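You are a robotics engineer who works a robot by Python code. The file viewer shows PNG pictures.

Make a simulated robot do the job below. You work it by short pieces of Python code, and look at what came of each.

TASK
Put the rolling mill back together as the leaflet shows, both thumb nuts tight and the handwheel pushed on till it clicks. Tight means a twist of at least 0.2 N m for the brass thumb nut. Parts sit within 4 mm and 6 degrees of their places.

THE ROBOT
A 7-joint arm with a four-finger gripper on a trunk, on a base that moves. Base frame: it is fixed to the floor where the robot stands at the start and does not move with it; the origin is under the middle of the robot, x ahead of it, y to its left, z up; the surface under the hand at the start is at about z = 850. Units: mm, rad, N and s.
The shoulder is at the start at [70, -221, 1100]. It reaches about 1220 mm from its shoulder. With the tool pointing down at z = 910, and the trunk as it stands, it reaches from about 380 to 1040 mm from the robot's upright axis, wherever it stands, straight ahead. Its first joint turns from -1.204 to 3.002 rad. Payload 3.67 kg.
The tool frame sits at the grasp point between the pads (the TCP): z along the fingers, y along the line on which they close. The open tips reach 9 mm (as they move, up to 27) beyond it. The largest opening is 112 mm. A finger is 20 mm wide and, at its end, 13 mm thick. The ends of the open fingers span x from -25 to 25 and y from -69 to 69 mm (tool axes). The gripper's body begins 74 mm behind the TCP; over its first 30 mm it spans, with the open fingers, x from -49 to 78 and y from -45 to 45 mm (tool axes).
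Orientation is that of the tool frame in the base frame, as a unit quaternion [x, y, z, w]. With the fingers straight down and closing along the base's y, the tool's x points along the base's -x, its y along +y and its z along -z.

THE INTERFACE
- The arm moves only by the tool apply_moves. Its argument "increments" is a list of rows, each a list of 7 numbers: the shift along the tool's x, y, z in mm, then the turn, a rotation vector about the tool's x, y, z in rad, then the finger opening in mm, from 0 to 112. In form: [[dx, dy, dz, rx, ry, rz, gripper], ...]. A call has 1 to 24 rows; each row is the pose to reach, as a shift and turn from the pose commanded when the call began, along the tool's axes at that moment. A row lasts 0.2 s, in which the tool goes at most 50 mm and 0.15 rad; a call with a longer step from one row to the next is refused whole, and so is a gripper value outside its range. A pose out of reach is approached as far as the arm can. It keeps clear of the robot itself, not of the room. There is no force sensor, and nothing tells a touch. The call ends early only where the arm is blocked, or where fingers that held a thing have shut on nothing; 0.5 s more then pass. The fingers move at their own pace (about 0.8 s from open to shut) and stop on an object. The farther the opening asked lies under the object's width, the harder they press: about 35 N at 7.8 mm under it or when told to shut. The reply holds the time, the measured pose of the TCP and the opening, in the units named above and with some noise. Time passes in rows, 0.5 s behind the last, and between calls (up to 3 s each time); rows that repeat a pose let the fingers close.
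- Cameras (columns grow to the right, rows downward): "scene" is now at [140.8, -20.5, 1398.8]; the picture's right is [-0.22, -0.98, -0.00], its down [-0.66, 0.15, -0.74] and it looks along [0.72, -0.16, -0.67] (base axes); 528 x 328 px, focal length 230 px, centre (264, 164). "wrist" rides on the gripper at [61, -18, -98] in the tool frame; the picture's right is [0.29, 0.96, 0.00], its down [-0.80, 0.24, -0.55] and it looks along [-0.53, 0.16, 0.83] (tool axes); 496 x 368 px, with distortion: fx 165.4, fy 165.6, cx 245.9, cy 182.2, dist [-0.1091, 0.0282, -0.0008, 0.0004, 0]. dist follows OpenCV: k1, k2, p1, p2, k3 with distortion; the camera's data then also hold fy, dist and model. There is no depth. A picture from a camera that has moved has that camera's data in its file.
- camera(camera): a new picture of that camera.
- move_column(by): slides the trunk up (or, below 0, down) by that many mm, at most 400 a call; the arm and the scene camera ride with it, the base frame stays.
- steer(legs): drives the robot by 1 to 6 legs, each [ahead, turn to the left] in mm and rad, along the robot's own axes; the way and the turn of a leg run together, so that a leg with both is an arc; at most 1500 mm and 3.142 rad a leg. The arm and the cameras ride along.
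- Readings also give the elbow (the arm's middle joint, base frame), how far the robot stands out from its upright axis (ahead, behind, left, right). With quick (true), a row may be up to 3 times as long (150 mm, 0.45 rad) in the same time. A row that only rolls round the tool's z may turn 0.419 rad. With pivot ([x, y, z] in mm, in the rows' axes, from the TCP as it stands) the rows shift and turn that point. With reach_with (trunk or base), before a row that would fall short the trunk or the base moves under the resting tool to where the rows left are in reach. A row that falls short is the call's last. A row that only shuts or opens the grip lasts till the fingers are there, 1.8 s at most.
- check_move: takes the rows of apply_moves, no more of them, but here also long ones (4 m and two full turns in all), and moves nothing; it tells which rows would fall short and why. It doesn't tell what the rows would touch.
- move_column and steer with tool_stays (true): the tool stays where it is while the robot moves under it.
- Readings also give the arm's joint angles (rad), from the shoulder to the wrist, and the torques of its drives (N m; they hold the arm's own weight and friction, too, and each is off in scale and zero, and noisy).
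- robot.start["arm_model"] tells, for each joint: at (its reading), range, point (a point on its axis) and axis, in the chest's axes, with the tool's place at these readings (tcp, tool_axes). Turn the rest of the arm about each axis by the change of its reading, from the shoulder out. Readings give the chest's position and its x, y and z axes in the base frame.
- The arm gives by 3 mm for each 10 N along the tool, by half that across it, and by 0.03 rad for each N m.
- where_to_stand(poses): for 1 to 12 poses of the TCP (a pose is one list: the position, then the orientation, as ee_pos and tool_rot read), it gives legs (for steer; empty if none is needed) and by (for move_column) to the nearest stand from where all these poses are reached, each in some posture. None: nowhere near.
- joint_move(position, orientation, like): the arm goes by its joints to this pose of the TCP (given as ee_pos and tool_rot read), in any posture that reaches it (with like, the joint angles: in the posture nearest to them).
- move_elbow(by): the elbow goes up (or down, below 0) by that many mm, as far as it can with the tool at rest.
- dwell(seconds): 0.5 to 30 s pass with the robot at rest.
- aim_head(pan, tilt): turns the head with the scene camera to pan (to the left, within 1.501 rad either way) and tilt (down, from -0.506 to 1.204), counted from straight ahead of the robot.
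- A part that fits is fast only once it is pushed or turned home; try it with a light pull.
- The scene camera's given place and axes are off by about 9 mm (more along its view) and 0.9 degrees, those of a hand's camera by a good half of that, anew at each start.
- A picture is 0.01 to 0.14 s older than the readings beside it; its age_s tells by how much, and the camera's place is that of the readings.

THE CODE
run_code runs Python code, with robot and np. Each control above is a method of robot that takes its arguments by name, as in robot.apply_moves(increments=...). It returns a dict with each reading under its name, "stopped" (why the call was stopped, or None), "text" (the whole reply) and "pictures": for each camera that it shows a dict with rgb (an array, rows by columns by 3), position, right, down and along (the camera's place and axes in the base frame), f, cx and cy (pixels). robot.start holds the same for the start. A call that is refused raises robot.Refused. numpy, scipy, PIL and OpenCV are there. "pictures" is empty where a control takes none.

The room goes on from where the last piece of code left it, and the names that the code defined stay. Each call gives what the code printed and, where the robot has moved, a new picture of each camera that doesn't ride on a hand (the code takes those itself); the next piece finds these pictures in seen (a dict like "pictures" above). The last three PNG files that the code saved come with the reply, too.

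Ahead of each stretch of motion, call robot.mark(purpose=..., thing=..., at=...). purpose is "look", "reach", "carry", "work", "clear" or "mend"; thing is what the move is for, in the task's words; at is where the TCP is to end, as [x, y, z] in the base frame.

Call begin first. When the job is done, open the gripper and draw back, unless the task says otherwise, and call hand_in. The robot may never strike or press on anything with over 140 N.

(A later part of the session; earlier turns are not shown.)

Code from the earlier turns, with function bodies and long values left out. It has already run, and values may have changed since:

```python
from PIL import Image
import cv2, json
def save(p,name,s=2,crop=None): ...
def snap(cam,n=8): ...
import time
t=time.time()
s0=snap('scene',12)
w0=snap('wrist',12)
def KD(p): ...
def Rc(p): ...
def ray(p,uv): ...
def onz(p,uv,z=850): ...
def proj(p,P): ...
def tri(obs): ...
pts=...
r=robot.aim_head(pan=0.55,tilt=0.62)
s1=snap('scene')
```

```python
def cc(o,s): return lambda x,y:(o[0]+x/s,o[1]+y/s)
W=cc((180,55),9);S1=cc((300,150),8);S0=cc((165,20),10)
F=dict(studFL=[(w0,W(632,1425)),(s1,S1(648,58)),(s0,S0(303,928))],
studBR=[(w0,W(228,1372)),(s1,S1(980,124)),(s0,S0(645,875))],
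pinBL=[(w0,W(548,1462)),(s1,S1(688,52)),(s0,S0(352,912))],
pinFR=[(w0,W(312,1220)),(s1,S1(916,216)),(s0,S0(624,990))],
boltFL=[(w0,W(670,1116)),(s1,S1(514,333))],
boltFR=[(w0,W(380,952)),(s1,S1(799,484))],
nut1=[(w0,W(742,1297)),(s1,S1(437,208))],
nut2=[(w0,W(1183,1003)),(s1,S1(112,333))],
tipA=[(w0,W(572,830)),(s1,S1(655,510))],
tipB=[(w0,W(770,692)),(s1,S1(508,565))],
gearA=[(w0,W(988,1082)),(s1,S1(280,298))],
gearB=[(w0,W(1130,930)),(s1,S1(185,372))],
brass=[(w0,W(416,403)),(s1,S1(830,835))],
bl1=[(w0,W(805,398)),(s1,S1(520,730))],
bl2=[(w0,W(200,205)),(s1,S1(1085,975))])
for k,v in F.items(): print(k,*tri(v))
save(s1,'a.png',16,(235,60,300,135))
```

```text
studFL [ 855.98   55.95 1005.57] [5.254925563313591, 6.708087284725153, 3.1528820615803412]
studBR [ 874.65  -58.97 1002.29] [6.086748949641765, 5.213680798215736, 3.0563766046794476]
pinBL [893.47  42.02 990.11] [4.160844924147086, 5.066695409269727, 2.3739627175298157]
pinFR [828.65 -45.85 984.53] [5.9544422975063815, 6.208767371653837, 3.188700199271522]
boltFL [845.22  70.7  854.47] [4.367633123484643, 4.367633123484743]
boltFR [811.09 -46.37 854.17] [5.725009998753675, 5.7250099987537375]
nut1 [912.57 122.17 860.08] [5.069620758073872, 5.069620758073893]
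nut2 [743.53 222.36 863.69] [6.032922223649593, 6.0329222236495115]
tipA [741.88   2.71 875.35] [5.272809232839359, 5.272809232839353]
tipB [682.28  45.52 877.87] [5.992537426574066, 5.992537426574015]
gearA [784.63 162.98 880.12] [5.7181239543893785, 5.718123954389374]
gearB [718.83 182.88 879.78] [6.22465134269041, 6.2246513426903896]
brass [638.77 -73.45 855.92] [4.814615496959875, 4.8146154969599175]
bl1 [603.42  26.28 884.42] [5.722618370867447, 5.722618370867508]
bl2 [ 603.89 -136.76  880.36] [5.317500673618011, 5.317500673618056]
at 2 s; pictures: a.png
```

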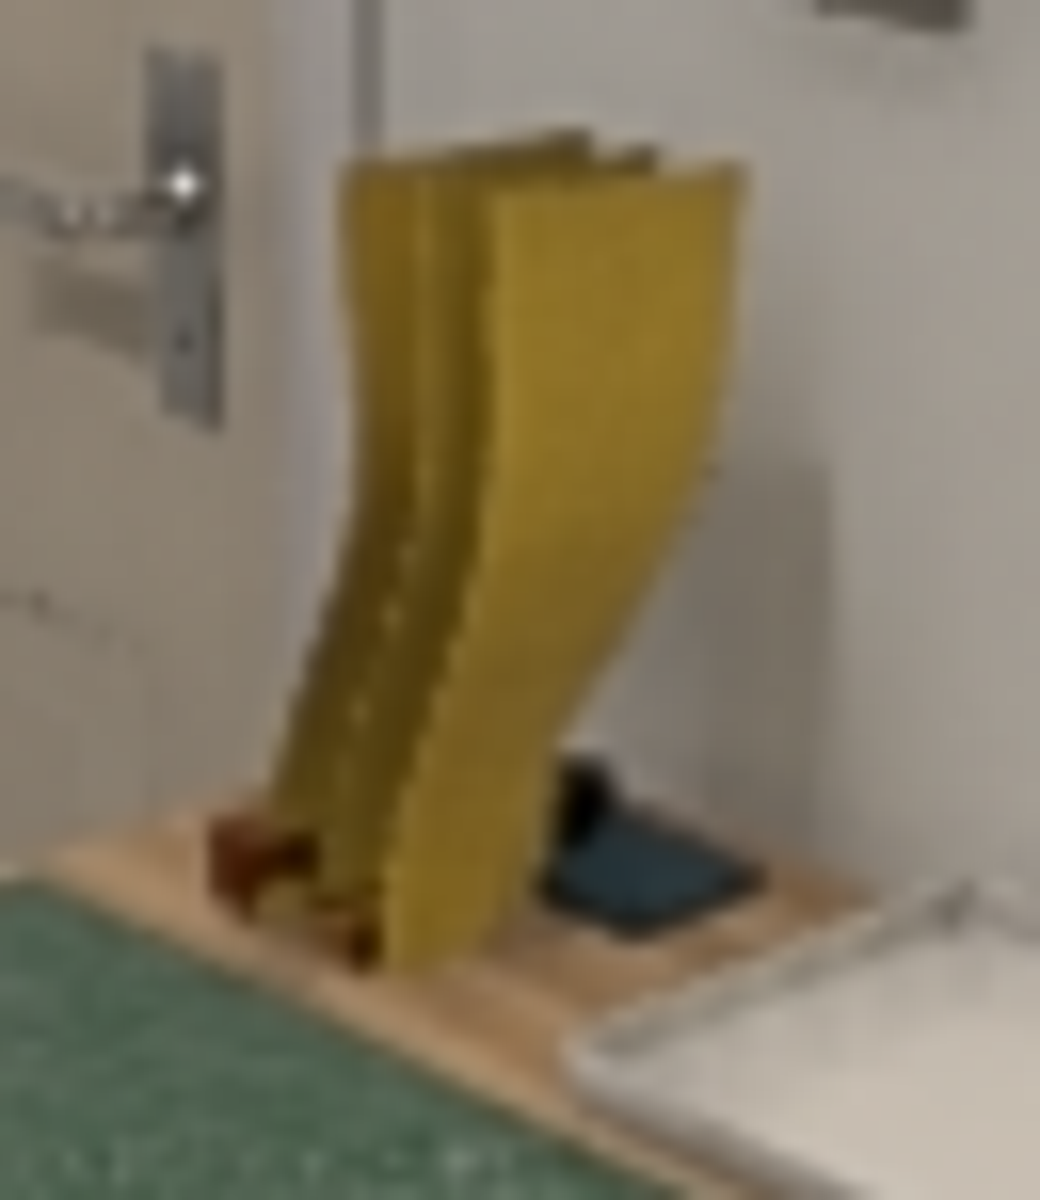

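```python
src='''
from scipy.spatial.transform import Rotation as Rot, Slerp
from scipy.optimize import least_squares
from scipy.interpolate import PchipInterpolator
from scipy.ndimage import gaussian_filter1d, map_coordinates
from PIL import ImageDraw
import pickle
RD=np.diag([-1.,1,-1])
def Rz(a): return Rot.from_rotvec([0,0,a]).as_matrix()
def Rv(v): return Rot.from_rotvec(v).as_matrix()
def down(yaw): return Rz(yaw)@RD
def sharp(p,sig=1.0,k=0.004):
    im=p['f32']; im=np.pad(im,((16,16),(16,16),(0,0)),'reflect')
    fy=np.fft.fftfreq(im.shape[0])[:,None]; fx=np.fft.fftfreq(im.shape[1])[None]
    H=np.exp(-2*np.pi**2*sig**2*(fx**2+fy**2)); G=H*(1+k)/(H*H+k)
    return np.real(np.fft.ifft2(np.fft.fft2(im,axes=(0,1))*G[...,None],axes=(0,1)))[16:-16,16:-16].astype(np.float32)
def img(p,gam=1.):
    if 'sh' not in p: p['sh']=sharp(p) if 'dist' in p else p['f32']
    return (255*(np.clip(p['sh'],0,255)/255)**gam).astype(np.float32)
def show(p,name,crop=None,s=3,gam=0.8,lines=None,pts=None,grid=10):
    im=img(p,gam)
    if crop is None: crop=(0,0,im.shape[1],im.shape[0]); grid=50
    im=im[crop[1]:crop[3],crop[0]:crop[2]]
    im=np.clip(cv2.resize(im,None,fx=s,fy=s,interpolation=cv2.INTER_CUBIC),0,255).astype(np.uint8)
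    o=np.array(crop[:2])
    if lines is not None:
        for L in lines:
            a,b=L[0],L[1]; col=L[2] if len(L)>2 else (255,0,255)
            q=(proj(p,np.linspace(a,b,12))-o)*s-.5
            cv2.polylines(im,[(np.clip(q,-1e5,1e5)*16).astype(np.int32)],False,col,1,cv2.LINE_AA,4)
    if pts is not None:
        for q in (proj(p,pts)-o)*s: cv2.drawMarker(im,(int(q[0]),int(q[1])),(255,0,0),cv2.MARKER_CROSS,12,1)
    I=Image.fromarray(im); d=ImageDraw.Draw(I)
    for x in range(-(-crop[0]//grid)*grid,crop[2],grid): d.line([((x-o[0])*s,0),((x-o[0])*s,8)],fill='yellow'); d.text(((x-o[0])*s+2,8),str(x),fill='yellow')
    for y in range(-(-crop[1]//grid)*grid,crop[3],grid): d.line([(0,(y-o[1])*s),(8,(y-o[1])*s)],fill='yellow'); d.text((10,(y-o[1])*s-4),str(y),fill='yellow')
    if name: I.save(name)
    return I
def ortho(p,c,half,s=8,yaw=0,gam=0.8,A=None,lines=None,grid=10):
    # picture up = +x (turned by yaw), picture left = +y
    c=np.array(c,float); A=Rz(yaw) if A is None else A
    n=int(2*half*s); g=(np.arange(n)+.5)/s-half
    X,Y=np.meshgrid(g,g)
    P=c+(-Y[...,None])*A[:,0]+(-X[...,None])*A[:,1]
    q=proj(p,P.reshape(-1,3)).reshape(n,n,2).astype(np.float32)-.5
    im=np.clip(cv2.remap(img(p,gam),q[...,0],q[...,1],cv2.INTER_CUBIC),0,255).astype(np.uint8)
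    if lines is not None:
        for L in lines:
            Q=np.array([L[0],L[1]],float); d=Q-p['position']; Q=p['position']+d*(((c-p['position'])@A[:,2])/(d@A[:,2]))[:,None]
            Q=(Q-c)@A; q=np.c_[half-Q[:,1],half-Q[:,0]]*s-.5
            cv2.polylines(im,[(np.clip(q,-1e5,1e5)*16).astype(np.int32)],False,L[2] if len(L)>2 else (255,0,255),1,cv2.LINE_AA,4)
    I=Image.fromarray(im); d=ImageDraw.Draw(I)
    ks=range(-(int(half)//grid)*grid,int(half)+1,grid)
    for k in ks:
        t=(half-k)*s
        d.text((t+2,2),str(k),fill='yellow'); d.text((2,t+2),str(k),fill='yellow')
        for j in ks:
            u=(half-j)*s; d.ellipse([t-1,u-1,t+1,u+1],fill='red' if (j==0 or k==0) else 'cyan')
    return I
def cat(ims,name,cols=None):
    cols=cols or len(ims); w=max(i.width for i in ims); h=max(i.height for i in ims)
    I=Image.new('RGB',(w*cols,h*(-(-len(ims)//cols))))
    for k,i in enumerate(ims): I.paste(i,(w*(k%cols),h*(k//cols)))
    I.save(name)
def proj(p,P):
    Q=(np.array(P,float).reshape(-1,3)-p['position'])@Rc(p)
    x=Q[:,0]/np.maximum(Q[:,2],1e-3); y=Q[:,1]/np.maximum(Q[:,2],1e-3)
    if 'dist' in p:
        k1,k2,p1,p2,_=p['dist']; r2=x*x+y*y; f=1+k1*r2+k2*r2*r2
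        x,y=x*f+2*p1*x*y+p2*(r2+2*x*x), y*f+p1*(r2+2*y*y)+2*p2*x*y
    return np.c_[p['cx']+p['f']*x,p['cy']+p.get('fy',p['f'])*y]
class St: pass
def meas(r=None):
    r=r or st.r
    return np.array(r['ee_pos'],float),Rot.from_quat(r['tool_rot']).as_matrix()
def report(r):
    st.r=r; p,R=meas(r); st.log.append((st.p.copy(),st.R.copy(),{k:v for k,v in r.items() if k!='pictures'}))
    print('t',r['clock'],'pos',p,'err',p-st.p,'rerr(mrad)',1000*Rot.from_matrix(R@st.R.T).as_rotvec(),'open',r['opening'],'stopped',r['stopped'])
    print('   q',np.array(r['joint angles']),'tau',np.array(r['joint torques']))
    if r['stopped']: print(r['text'])
def resync(): st.p,st.R=meas()
def torows(poses): return [[*map(float,st.R.T@(p-st.p)),*map(float,Rot.from_matrix(st.R.T@R).as_rotvec()),float(g)] for p,R,g in poses]
def run(poses,**kw):
    for i in range(0,len(poses),24):
        ch=poses[i:i+24]
        r=robot.apply_moves(increments=torows(ch),**kw)
        st.p,st.R,st.g=np.array(ch[-1][0],float),ch[-1][1].copy(),ch[-1][2]
        report(r)
        if r['stopped']:
            resync(); raise RuntimeError('stopped')
    return r
def plan(wps,v=46,w=0.14,blend=25,ease=True,wz=0.36):
    # waypoints (p,R,g[,v]); None keeps the value; corners are rounded, the speed eases in and out
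    P=[st.p];Rs=[st.R];G=[st.g];T=[0.];V=[]
    for wp in wps:
        p=P[-1] if wp[0] is None else np.array(wp[0],float); R=Rs[-1] if wp[1] is None else wp[1]; g=G[-1] if wp[2] is None else wp[2]
        vv=wp[3] if len(wp)>3 else v
        rv=Rot.from_matrix(Rs[-1].T@R).as_rotvec(); d=np.linalg.norm(p-P[-1])
        T.append(T[-1]+max(d/vv,np.linalg.norm(rv)/w,0.3)); P.append(p);Rs.append(R);G.append(g)
    T=np.array(T);P=np.array(P); Q=Rot.from_matrix(np.array(Rs)).as_quat()
    sig=blend/50.; pad=2*sig if ease else 0
    t=np.arange(-3,T[-1]+3,0.02); tc=np.clip(t,0,T[-1])
    q=Slerp(T,Rot.from_quat(Q))(tc).as_quat()
    for i in range(1,len(q)):
        if q[i]@q[i-1]<0: q[i]*=-1
    X=np.c_[np.array([np.interp(tc,T,P[:,k]) for k in range(3)]).T,q]
    X=gaussian_filter1d(X,max(sig,1e-3)/0.02,axis=0,mode='nearest',truncate=2)
    n=max(1,int(np.ceil(T[-1]+2*pad))); ts=np.linspace(-pad,T[-1]+pad,n+1)[1:]
    out=[]
    for s in ts:
        x=np.array([np.interp(s,t,X[:,k]) for k in range(7)])
        out.append((x[:3],Rot.from_quat(x[3:]).as_matrix(),G[min(max(np.searchsorted(T,s),1),len(G)-1)]))
    out[-1]=(P[-1],Rs[-1],G[-1])
    return out
def go(wps,**kw): return run(plan(wps,**kw))
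def check(poses):
    idx=np.unique(np.linspace(0,len(poses)-1,min(24,len(poses))).round().astype(int))
    print(len(poses),'rows:',robot.check_move(increments=torows([poses[i] for i in idx]))['text'])
def grip(g): return run([(st.p,st.R,g)])
def mark(pu,th,at=None): robot.mark(purpose=pu,thing=th,at=[float(x) for x in (st.p if at is None else at)])
'''
open('lib.py','w').write(src); exec(src)
st=St(); st.r=r; st.log=[]; st.g=112; resync(); st.R=RD.copy()
cat([ortho(w0,(620,-60,865),120,3,grid=20),ortho(s1,(620,-60,865),120,3,grid=20)],'a.png')
show(w0,'b.png',(170,50,340,250),7)
```

```text
at 2 s; pictures: a.png, b.png
```

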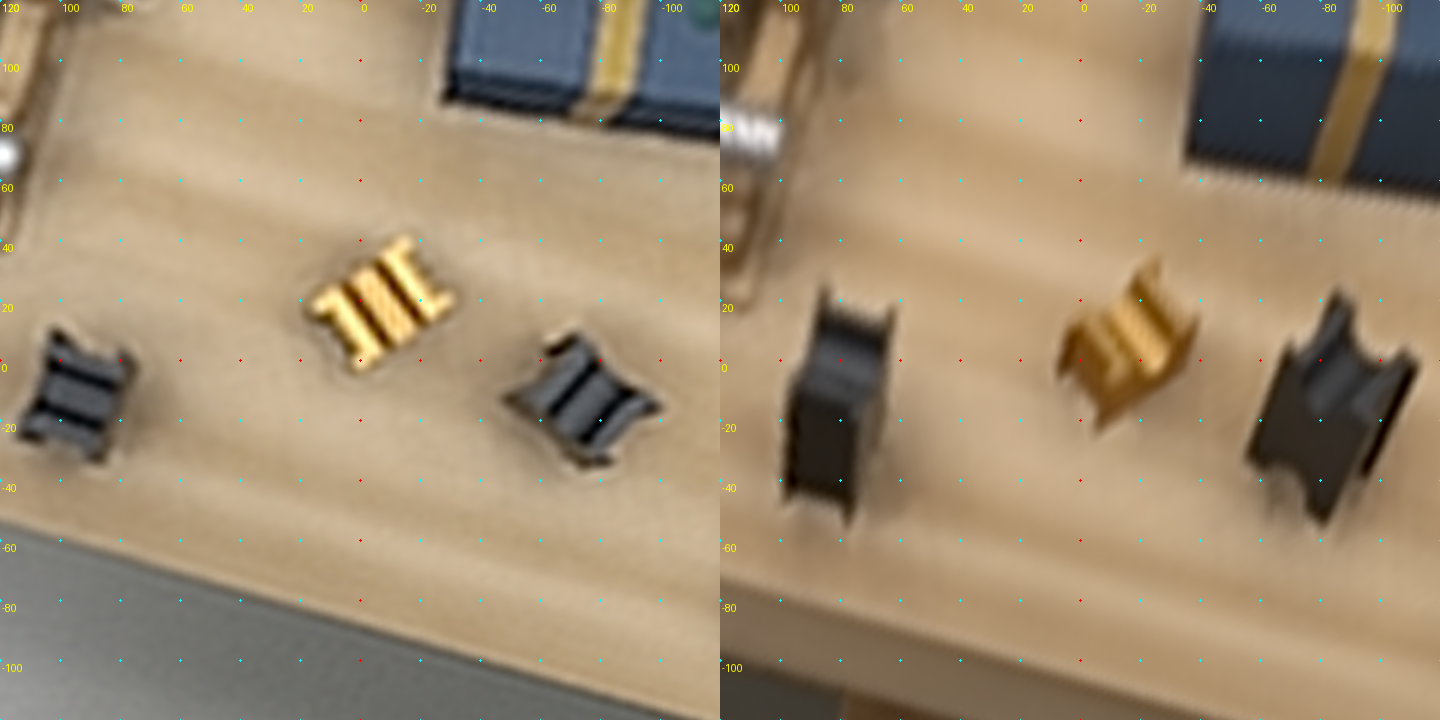

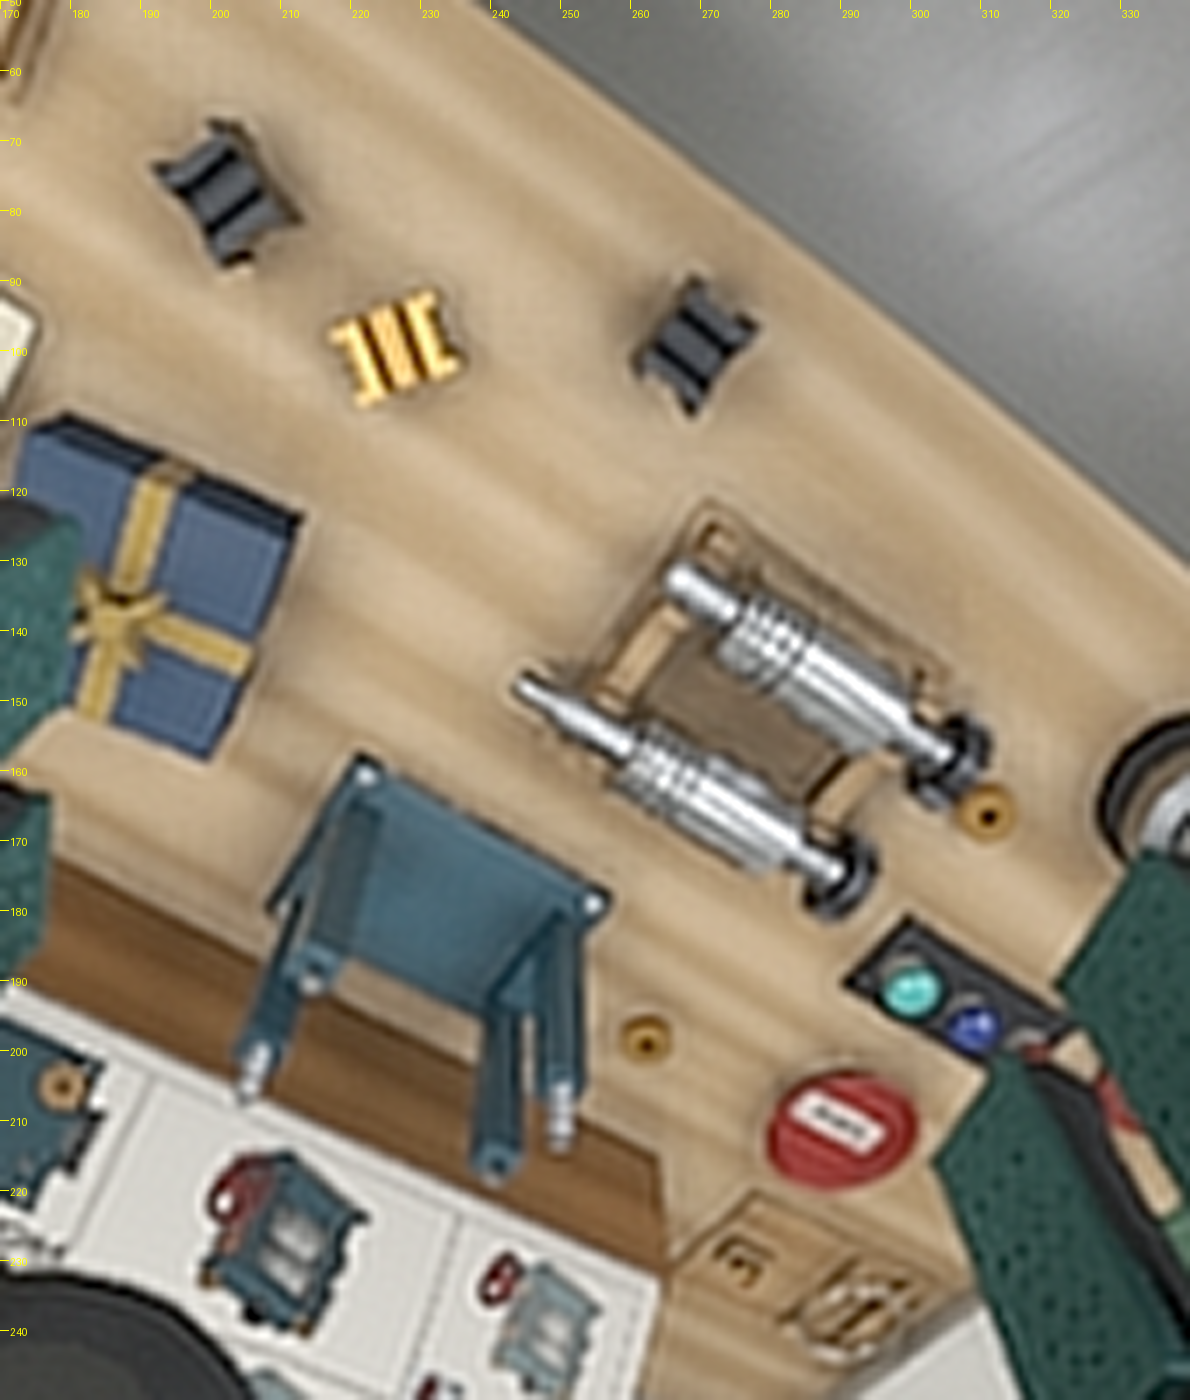

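```python
PICS={'w0':w0,'s0':s0,'s1':s1}
def look(name,n=8,scene=True):
    w=snap('wrist',n); w['tp'],w['tR']=meas(); w['cp'],w['cR']=st.p.copy(),st.R.copy(); w['open']=st.r['opening']; w['base']=np.array(st.r['robot x, y, heading']); PICS['w'+name]=w; globals()['w'+name]=w
    if scene: s=snap('scene',max(3,n//2)); s['base']=w['base']; PICS['s'+name]=s; globals()['s'+name]=s
    return w
w0['tp'],w0['tR']=meas()
mark('reach','brass bearing block',(639,-67,880))
go([((638,-45,1060),down(-0.5),70)])
look('2')
go([((639,-67,940),down(-0.94),56)])
look('3')
show(w2,'a.png');show(w3,'b.png');show(s3,'c.png',(340,60,528,220),8)
for w in (w0,w2,w3): print((w['position']-w['tp'])@w['tR'],(w['tR'].T@Rc(w)).round(4).tolist())
```

```text
t 3.2 pos [ 637.   -46.  1062.1] err [-1.  -1.   2.1] rerr(mrad) [ 3.38 -2.93 -1.11] open 69.5 stopped None
   q [ 2.82 -0.14  0.26  1.96  0.06 -0.84  0.74] tau [36.25  6.68  0.78 -5.05 -0.08  0.53  0.29]
t 4.8 pos [636.8 -67.6 940.1] err [-2.2 -0.6  0.1] rerr(mrad) [ 0.93  6.26 -2.5 ] open 55.6 stopped None
   q [ 2.67 -0.24  0.16  2.03  0.24 -0.62  1.  ] tau [40.78  7.75 -0.24 -3.94 -0.32  0.5   0.26]
[ 61.8  -18.3  -98.29] [[0.2859, -0.799, -0.529], [0.9583, 0.2375, 0.1592], [-0.0016, -0.5525, 0.8335]]
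[ 61.9  -17.34 -95.94] [[0.2906, -0.797, -0.5295], [0.9568, 0.2427, 0.1599], [0.0011, -0.5531, 0.8331]]
[ 60.79 -19.29 -98.15] [[0.2882, -0.7971, -0.5306], [0.9576, 0.2385, 0.1619], [-0.0025, -0.5547, 0.832]]
at 5 s; pictures: scene, a.png, b.png, c.png
```

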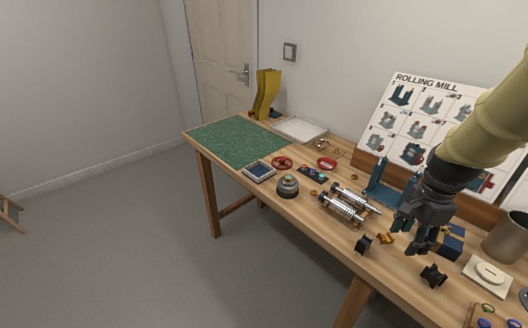

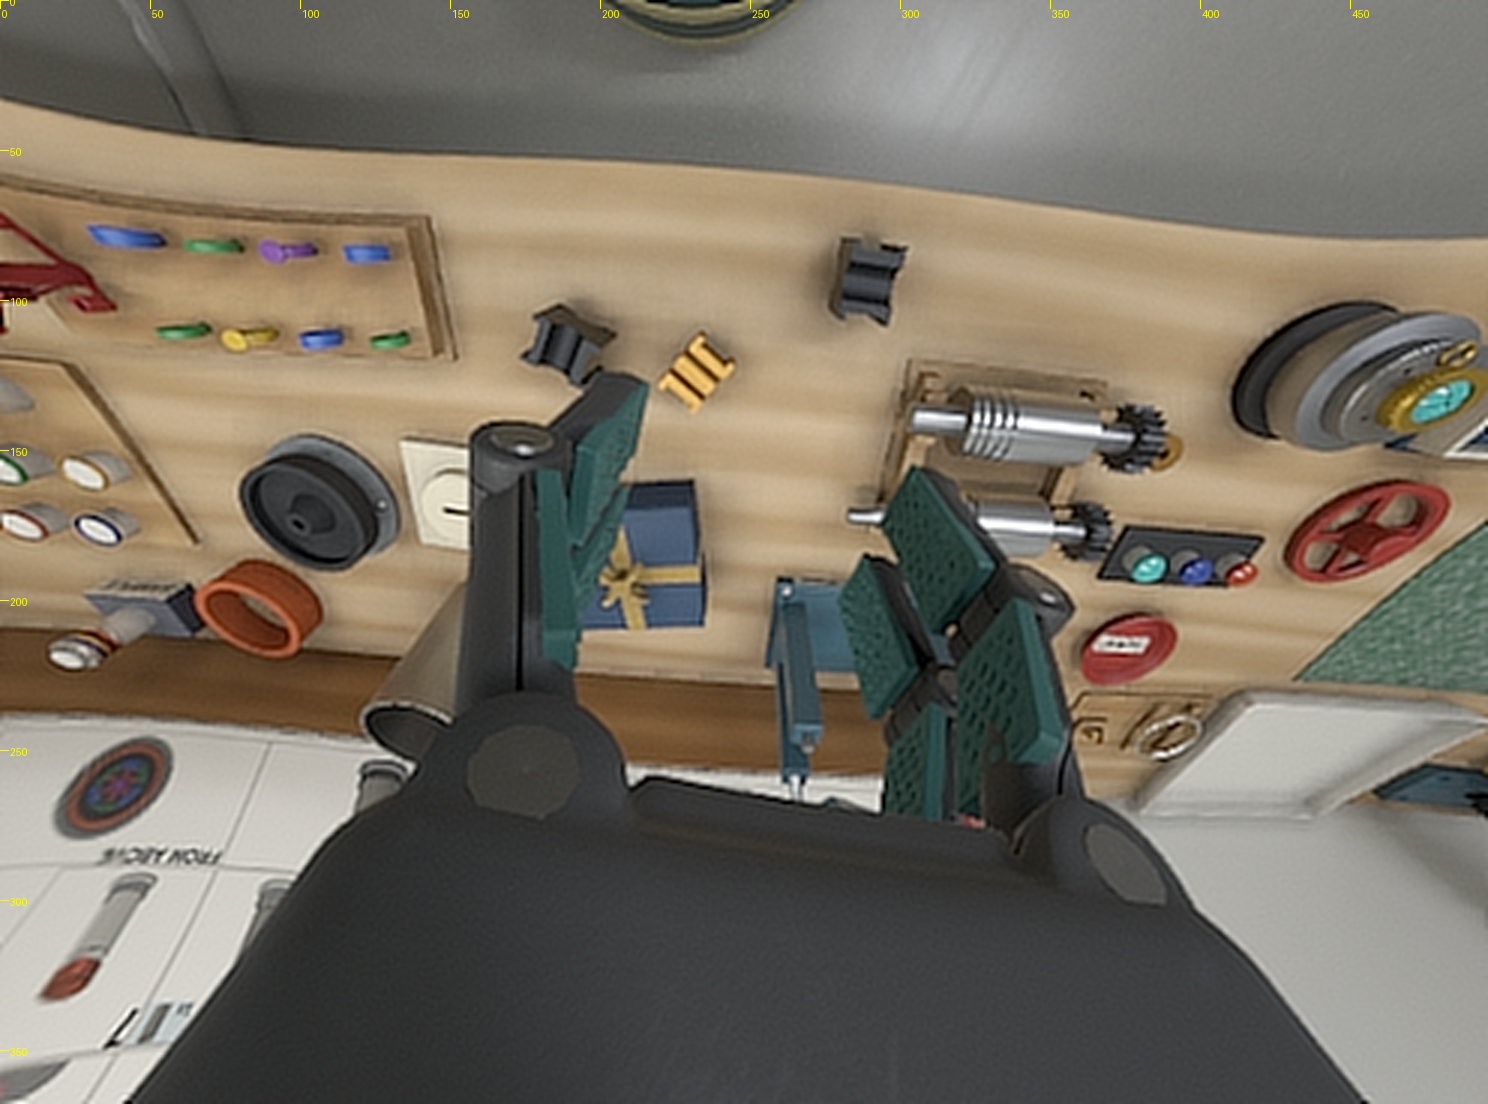

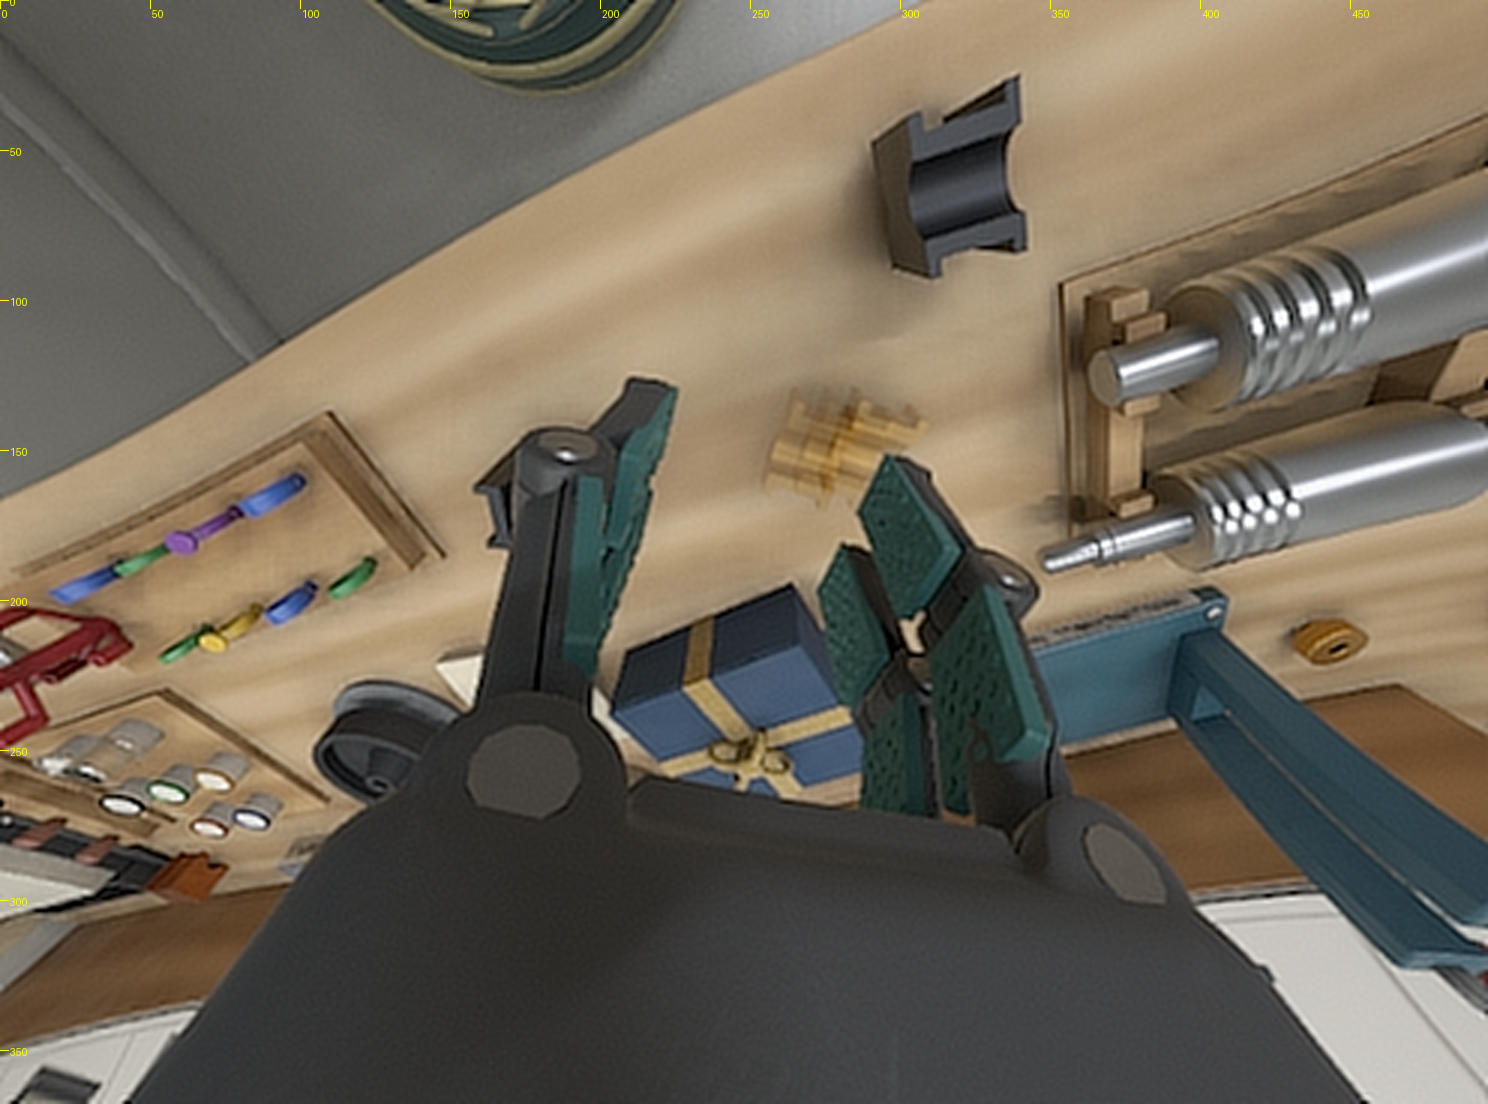

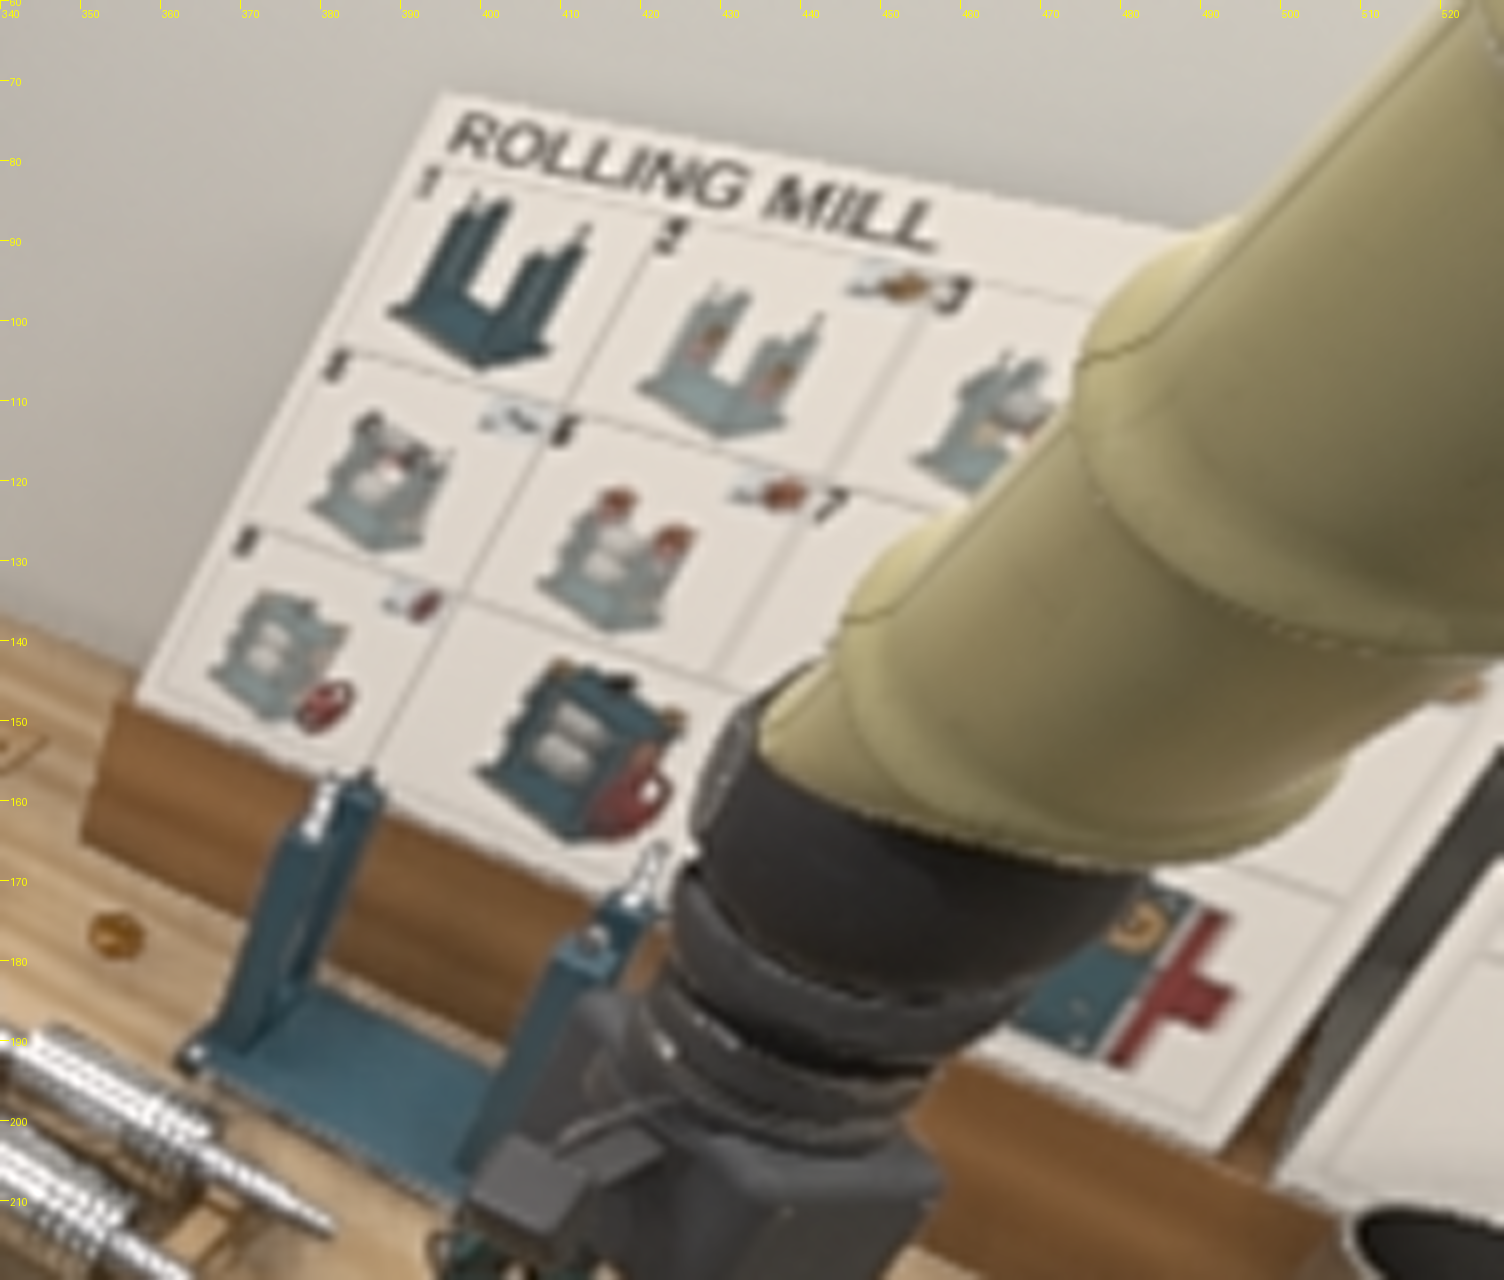

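```python
for i in range(4):
    q=robot.camera(camera='wrist')['pictures']['wrist']; print(q['position'],q['right'].tolist(),q['along'].tolist(),q['age_s'])
look('4')
show(w4,'a.png');show(s4,'b.png',(300,170,480,310),7)
for w in (w2,w3,w4): print((w['position']-w['cp'])@w['cR'],(w['cR'].T@Rc(w)).round(4).tolist())
```

```text
[ 586.1  -29.9 1038.6] [0.6051, 0.7962, -0.0005] [0.4377, -0.3332, -0.835] 0.027
[ 586.1  -29.9 1038.6] [0.6051, 0.7962, -0.0005] [0.4377, -0.3332, -0.835] 0.027
[ 586.1  -29.9 1038.6] [0.6051, 0.7962, -0.0005] [0.4377, -0.3332, -0.835] 0.027
[ 586.1  -29.9 1038.6] [0.6051, 0.7962, -0.0005] [0.4377, -0.3332, -0.835] 0.027
[ 62.41 -19.05 -97.9 ] [[0.2896, -0.7967, -0.5304], [0.9572, 0.2394, 0.1629], [-0.0028, -0.5549, 0.8319]]
[ 61.22 -20.83 -98.6 ] [[0.2858, -0.8002, -0.5273], [0.9583, 0.239, 0.1568], [0.0005, -0.5501, 0.8351]]
[ 61.16 -20.84 -98.6 ] [[0.2861, -0.8001, -0.5273], [0.9582, 0.2391, 0.157], [0.0005, -0.5501, 0.8351]]
at 5 s; pictures: a.png, b.png
```

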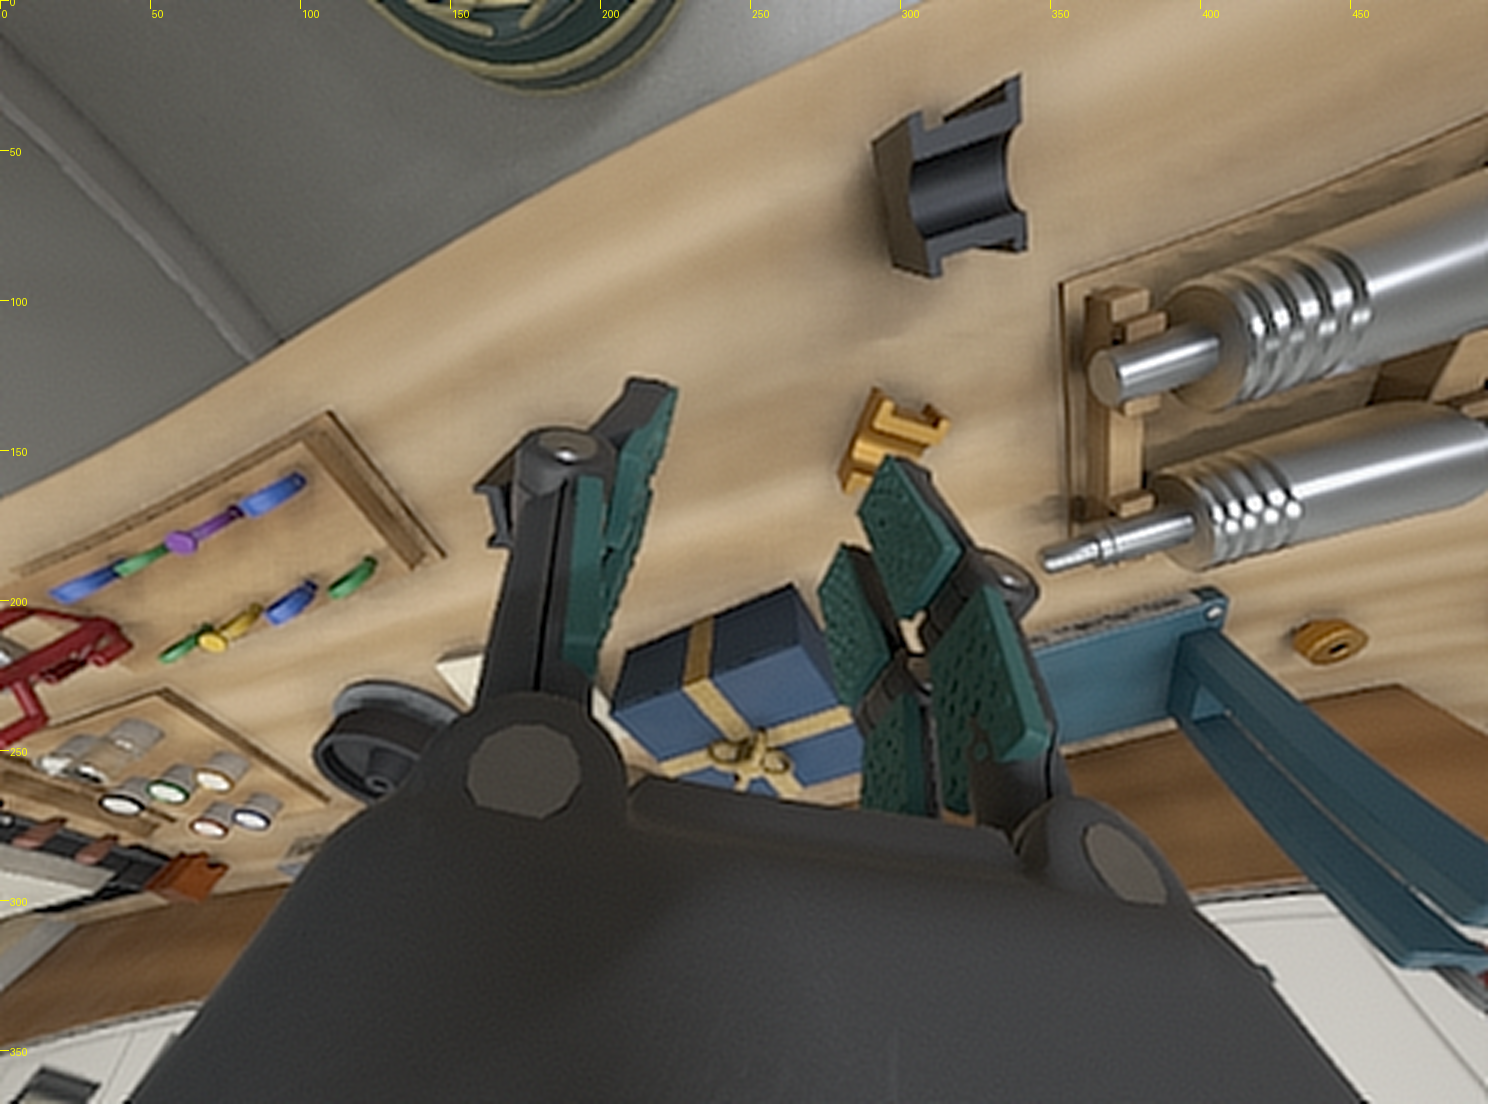

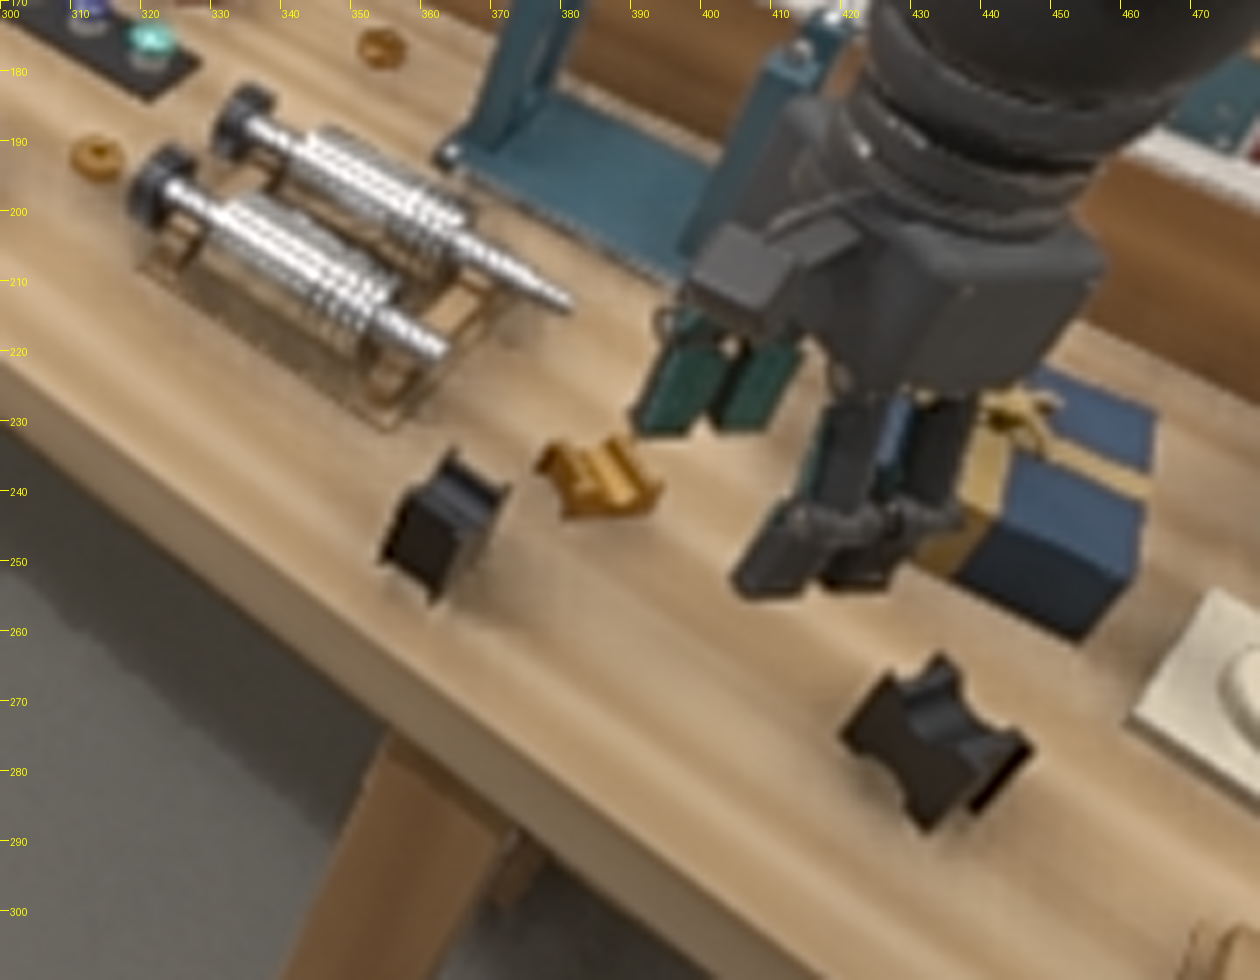

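```python
show(w4,'a.png',(260,10,400,200),7); show(w2,'b.png',(130,60,330,280),6); show(w4,'c.png',(330,170,496,340),8)
```

```text
at 5 s; pictures: a.png, b.png, c.png
```

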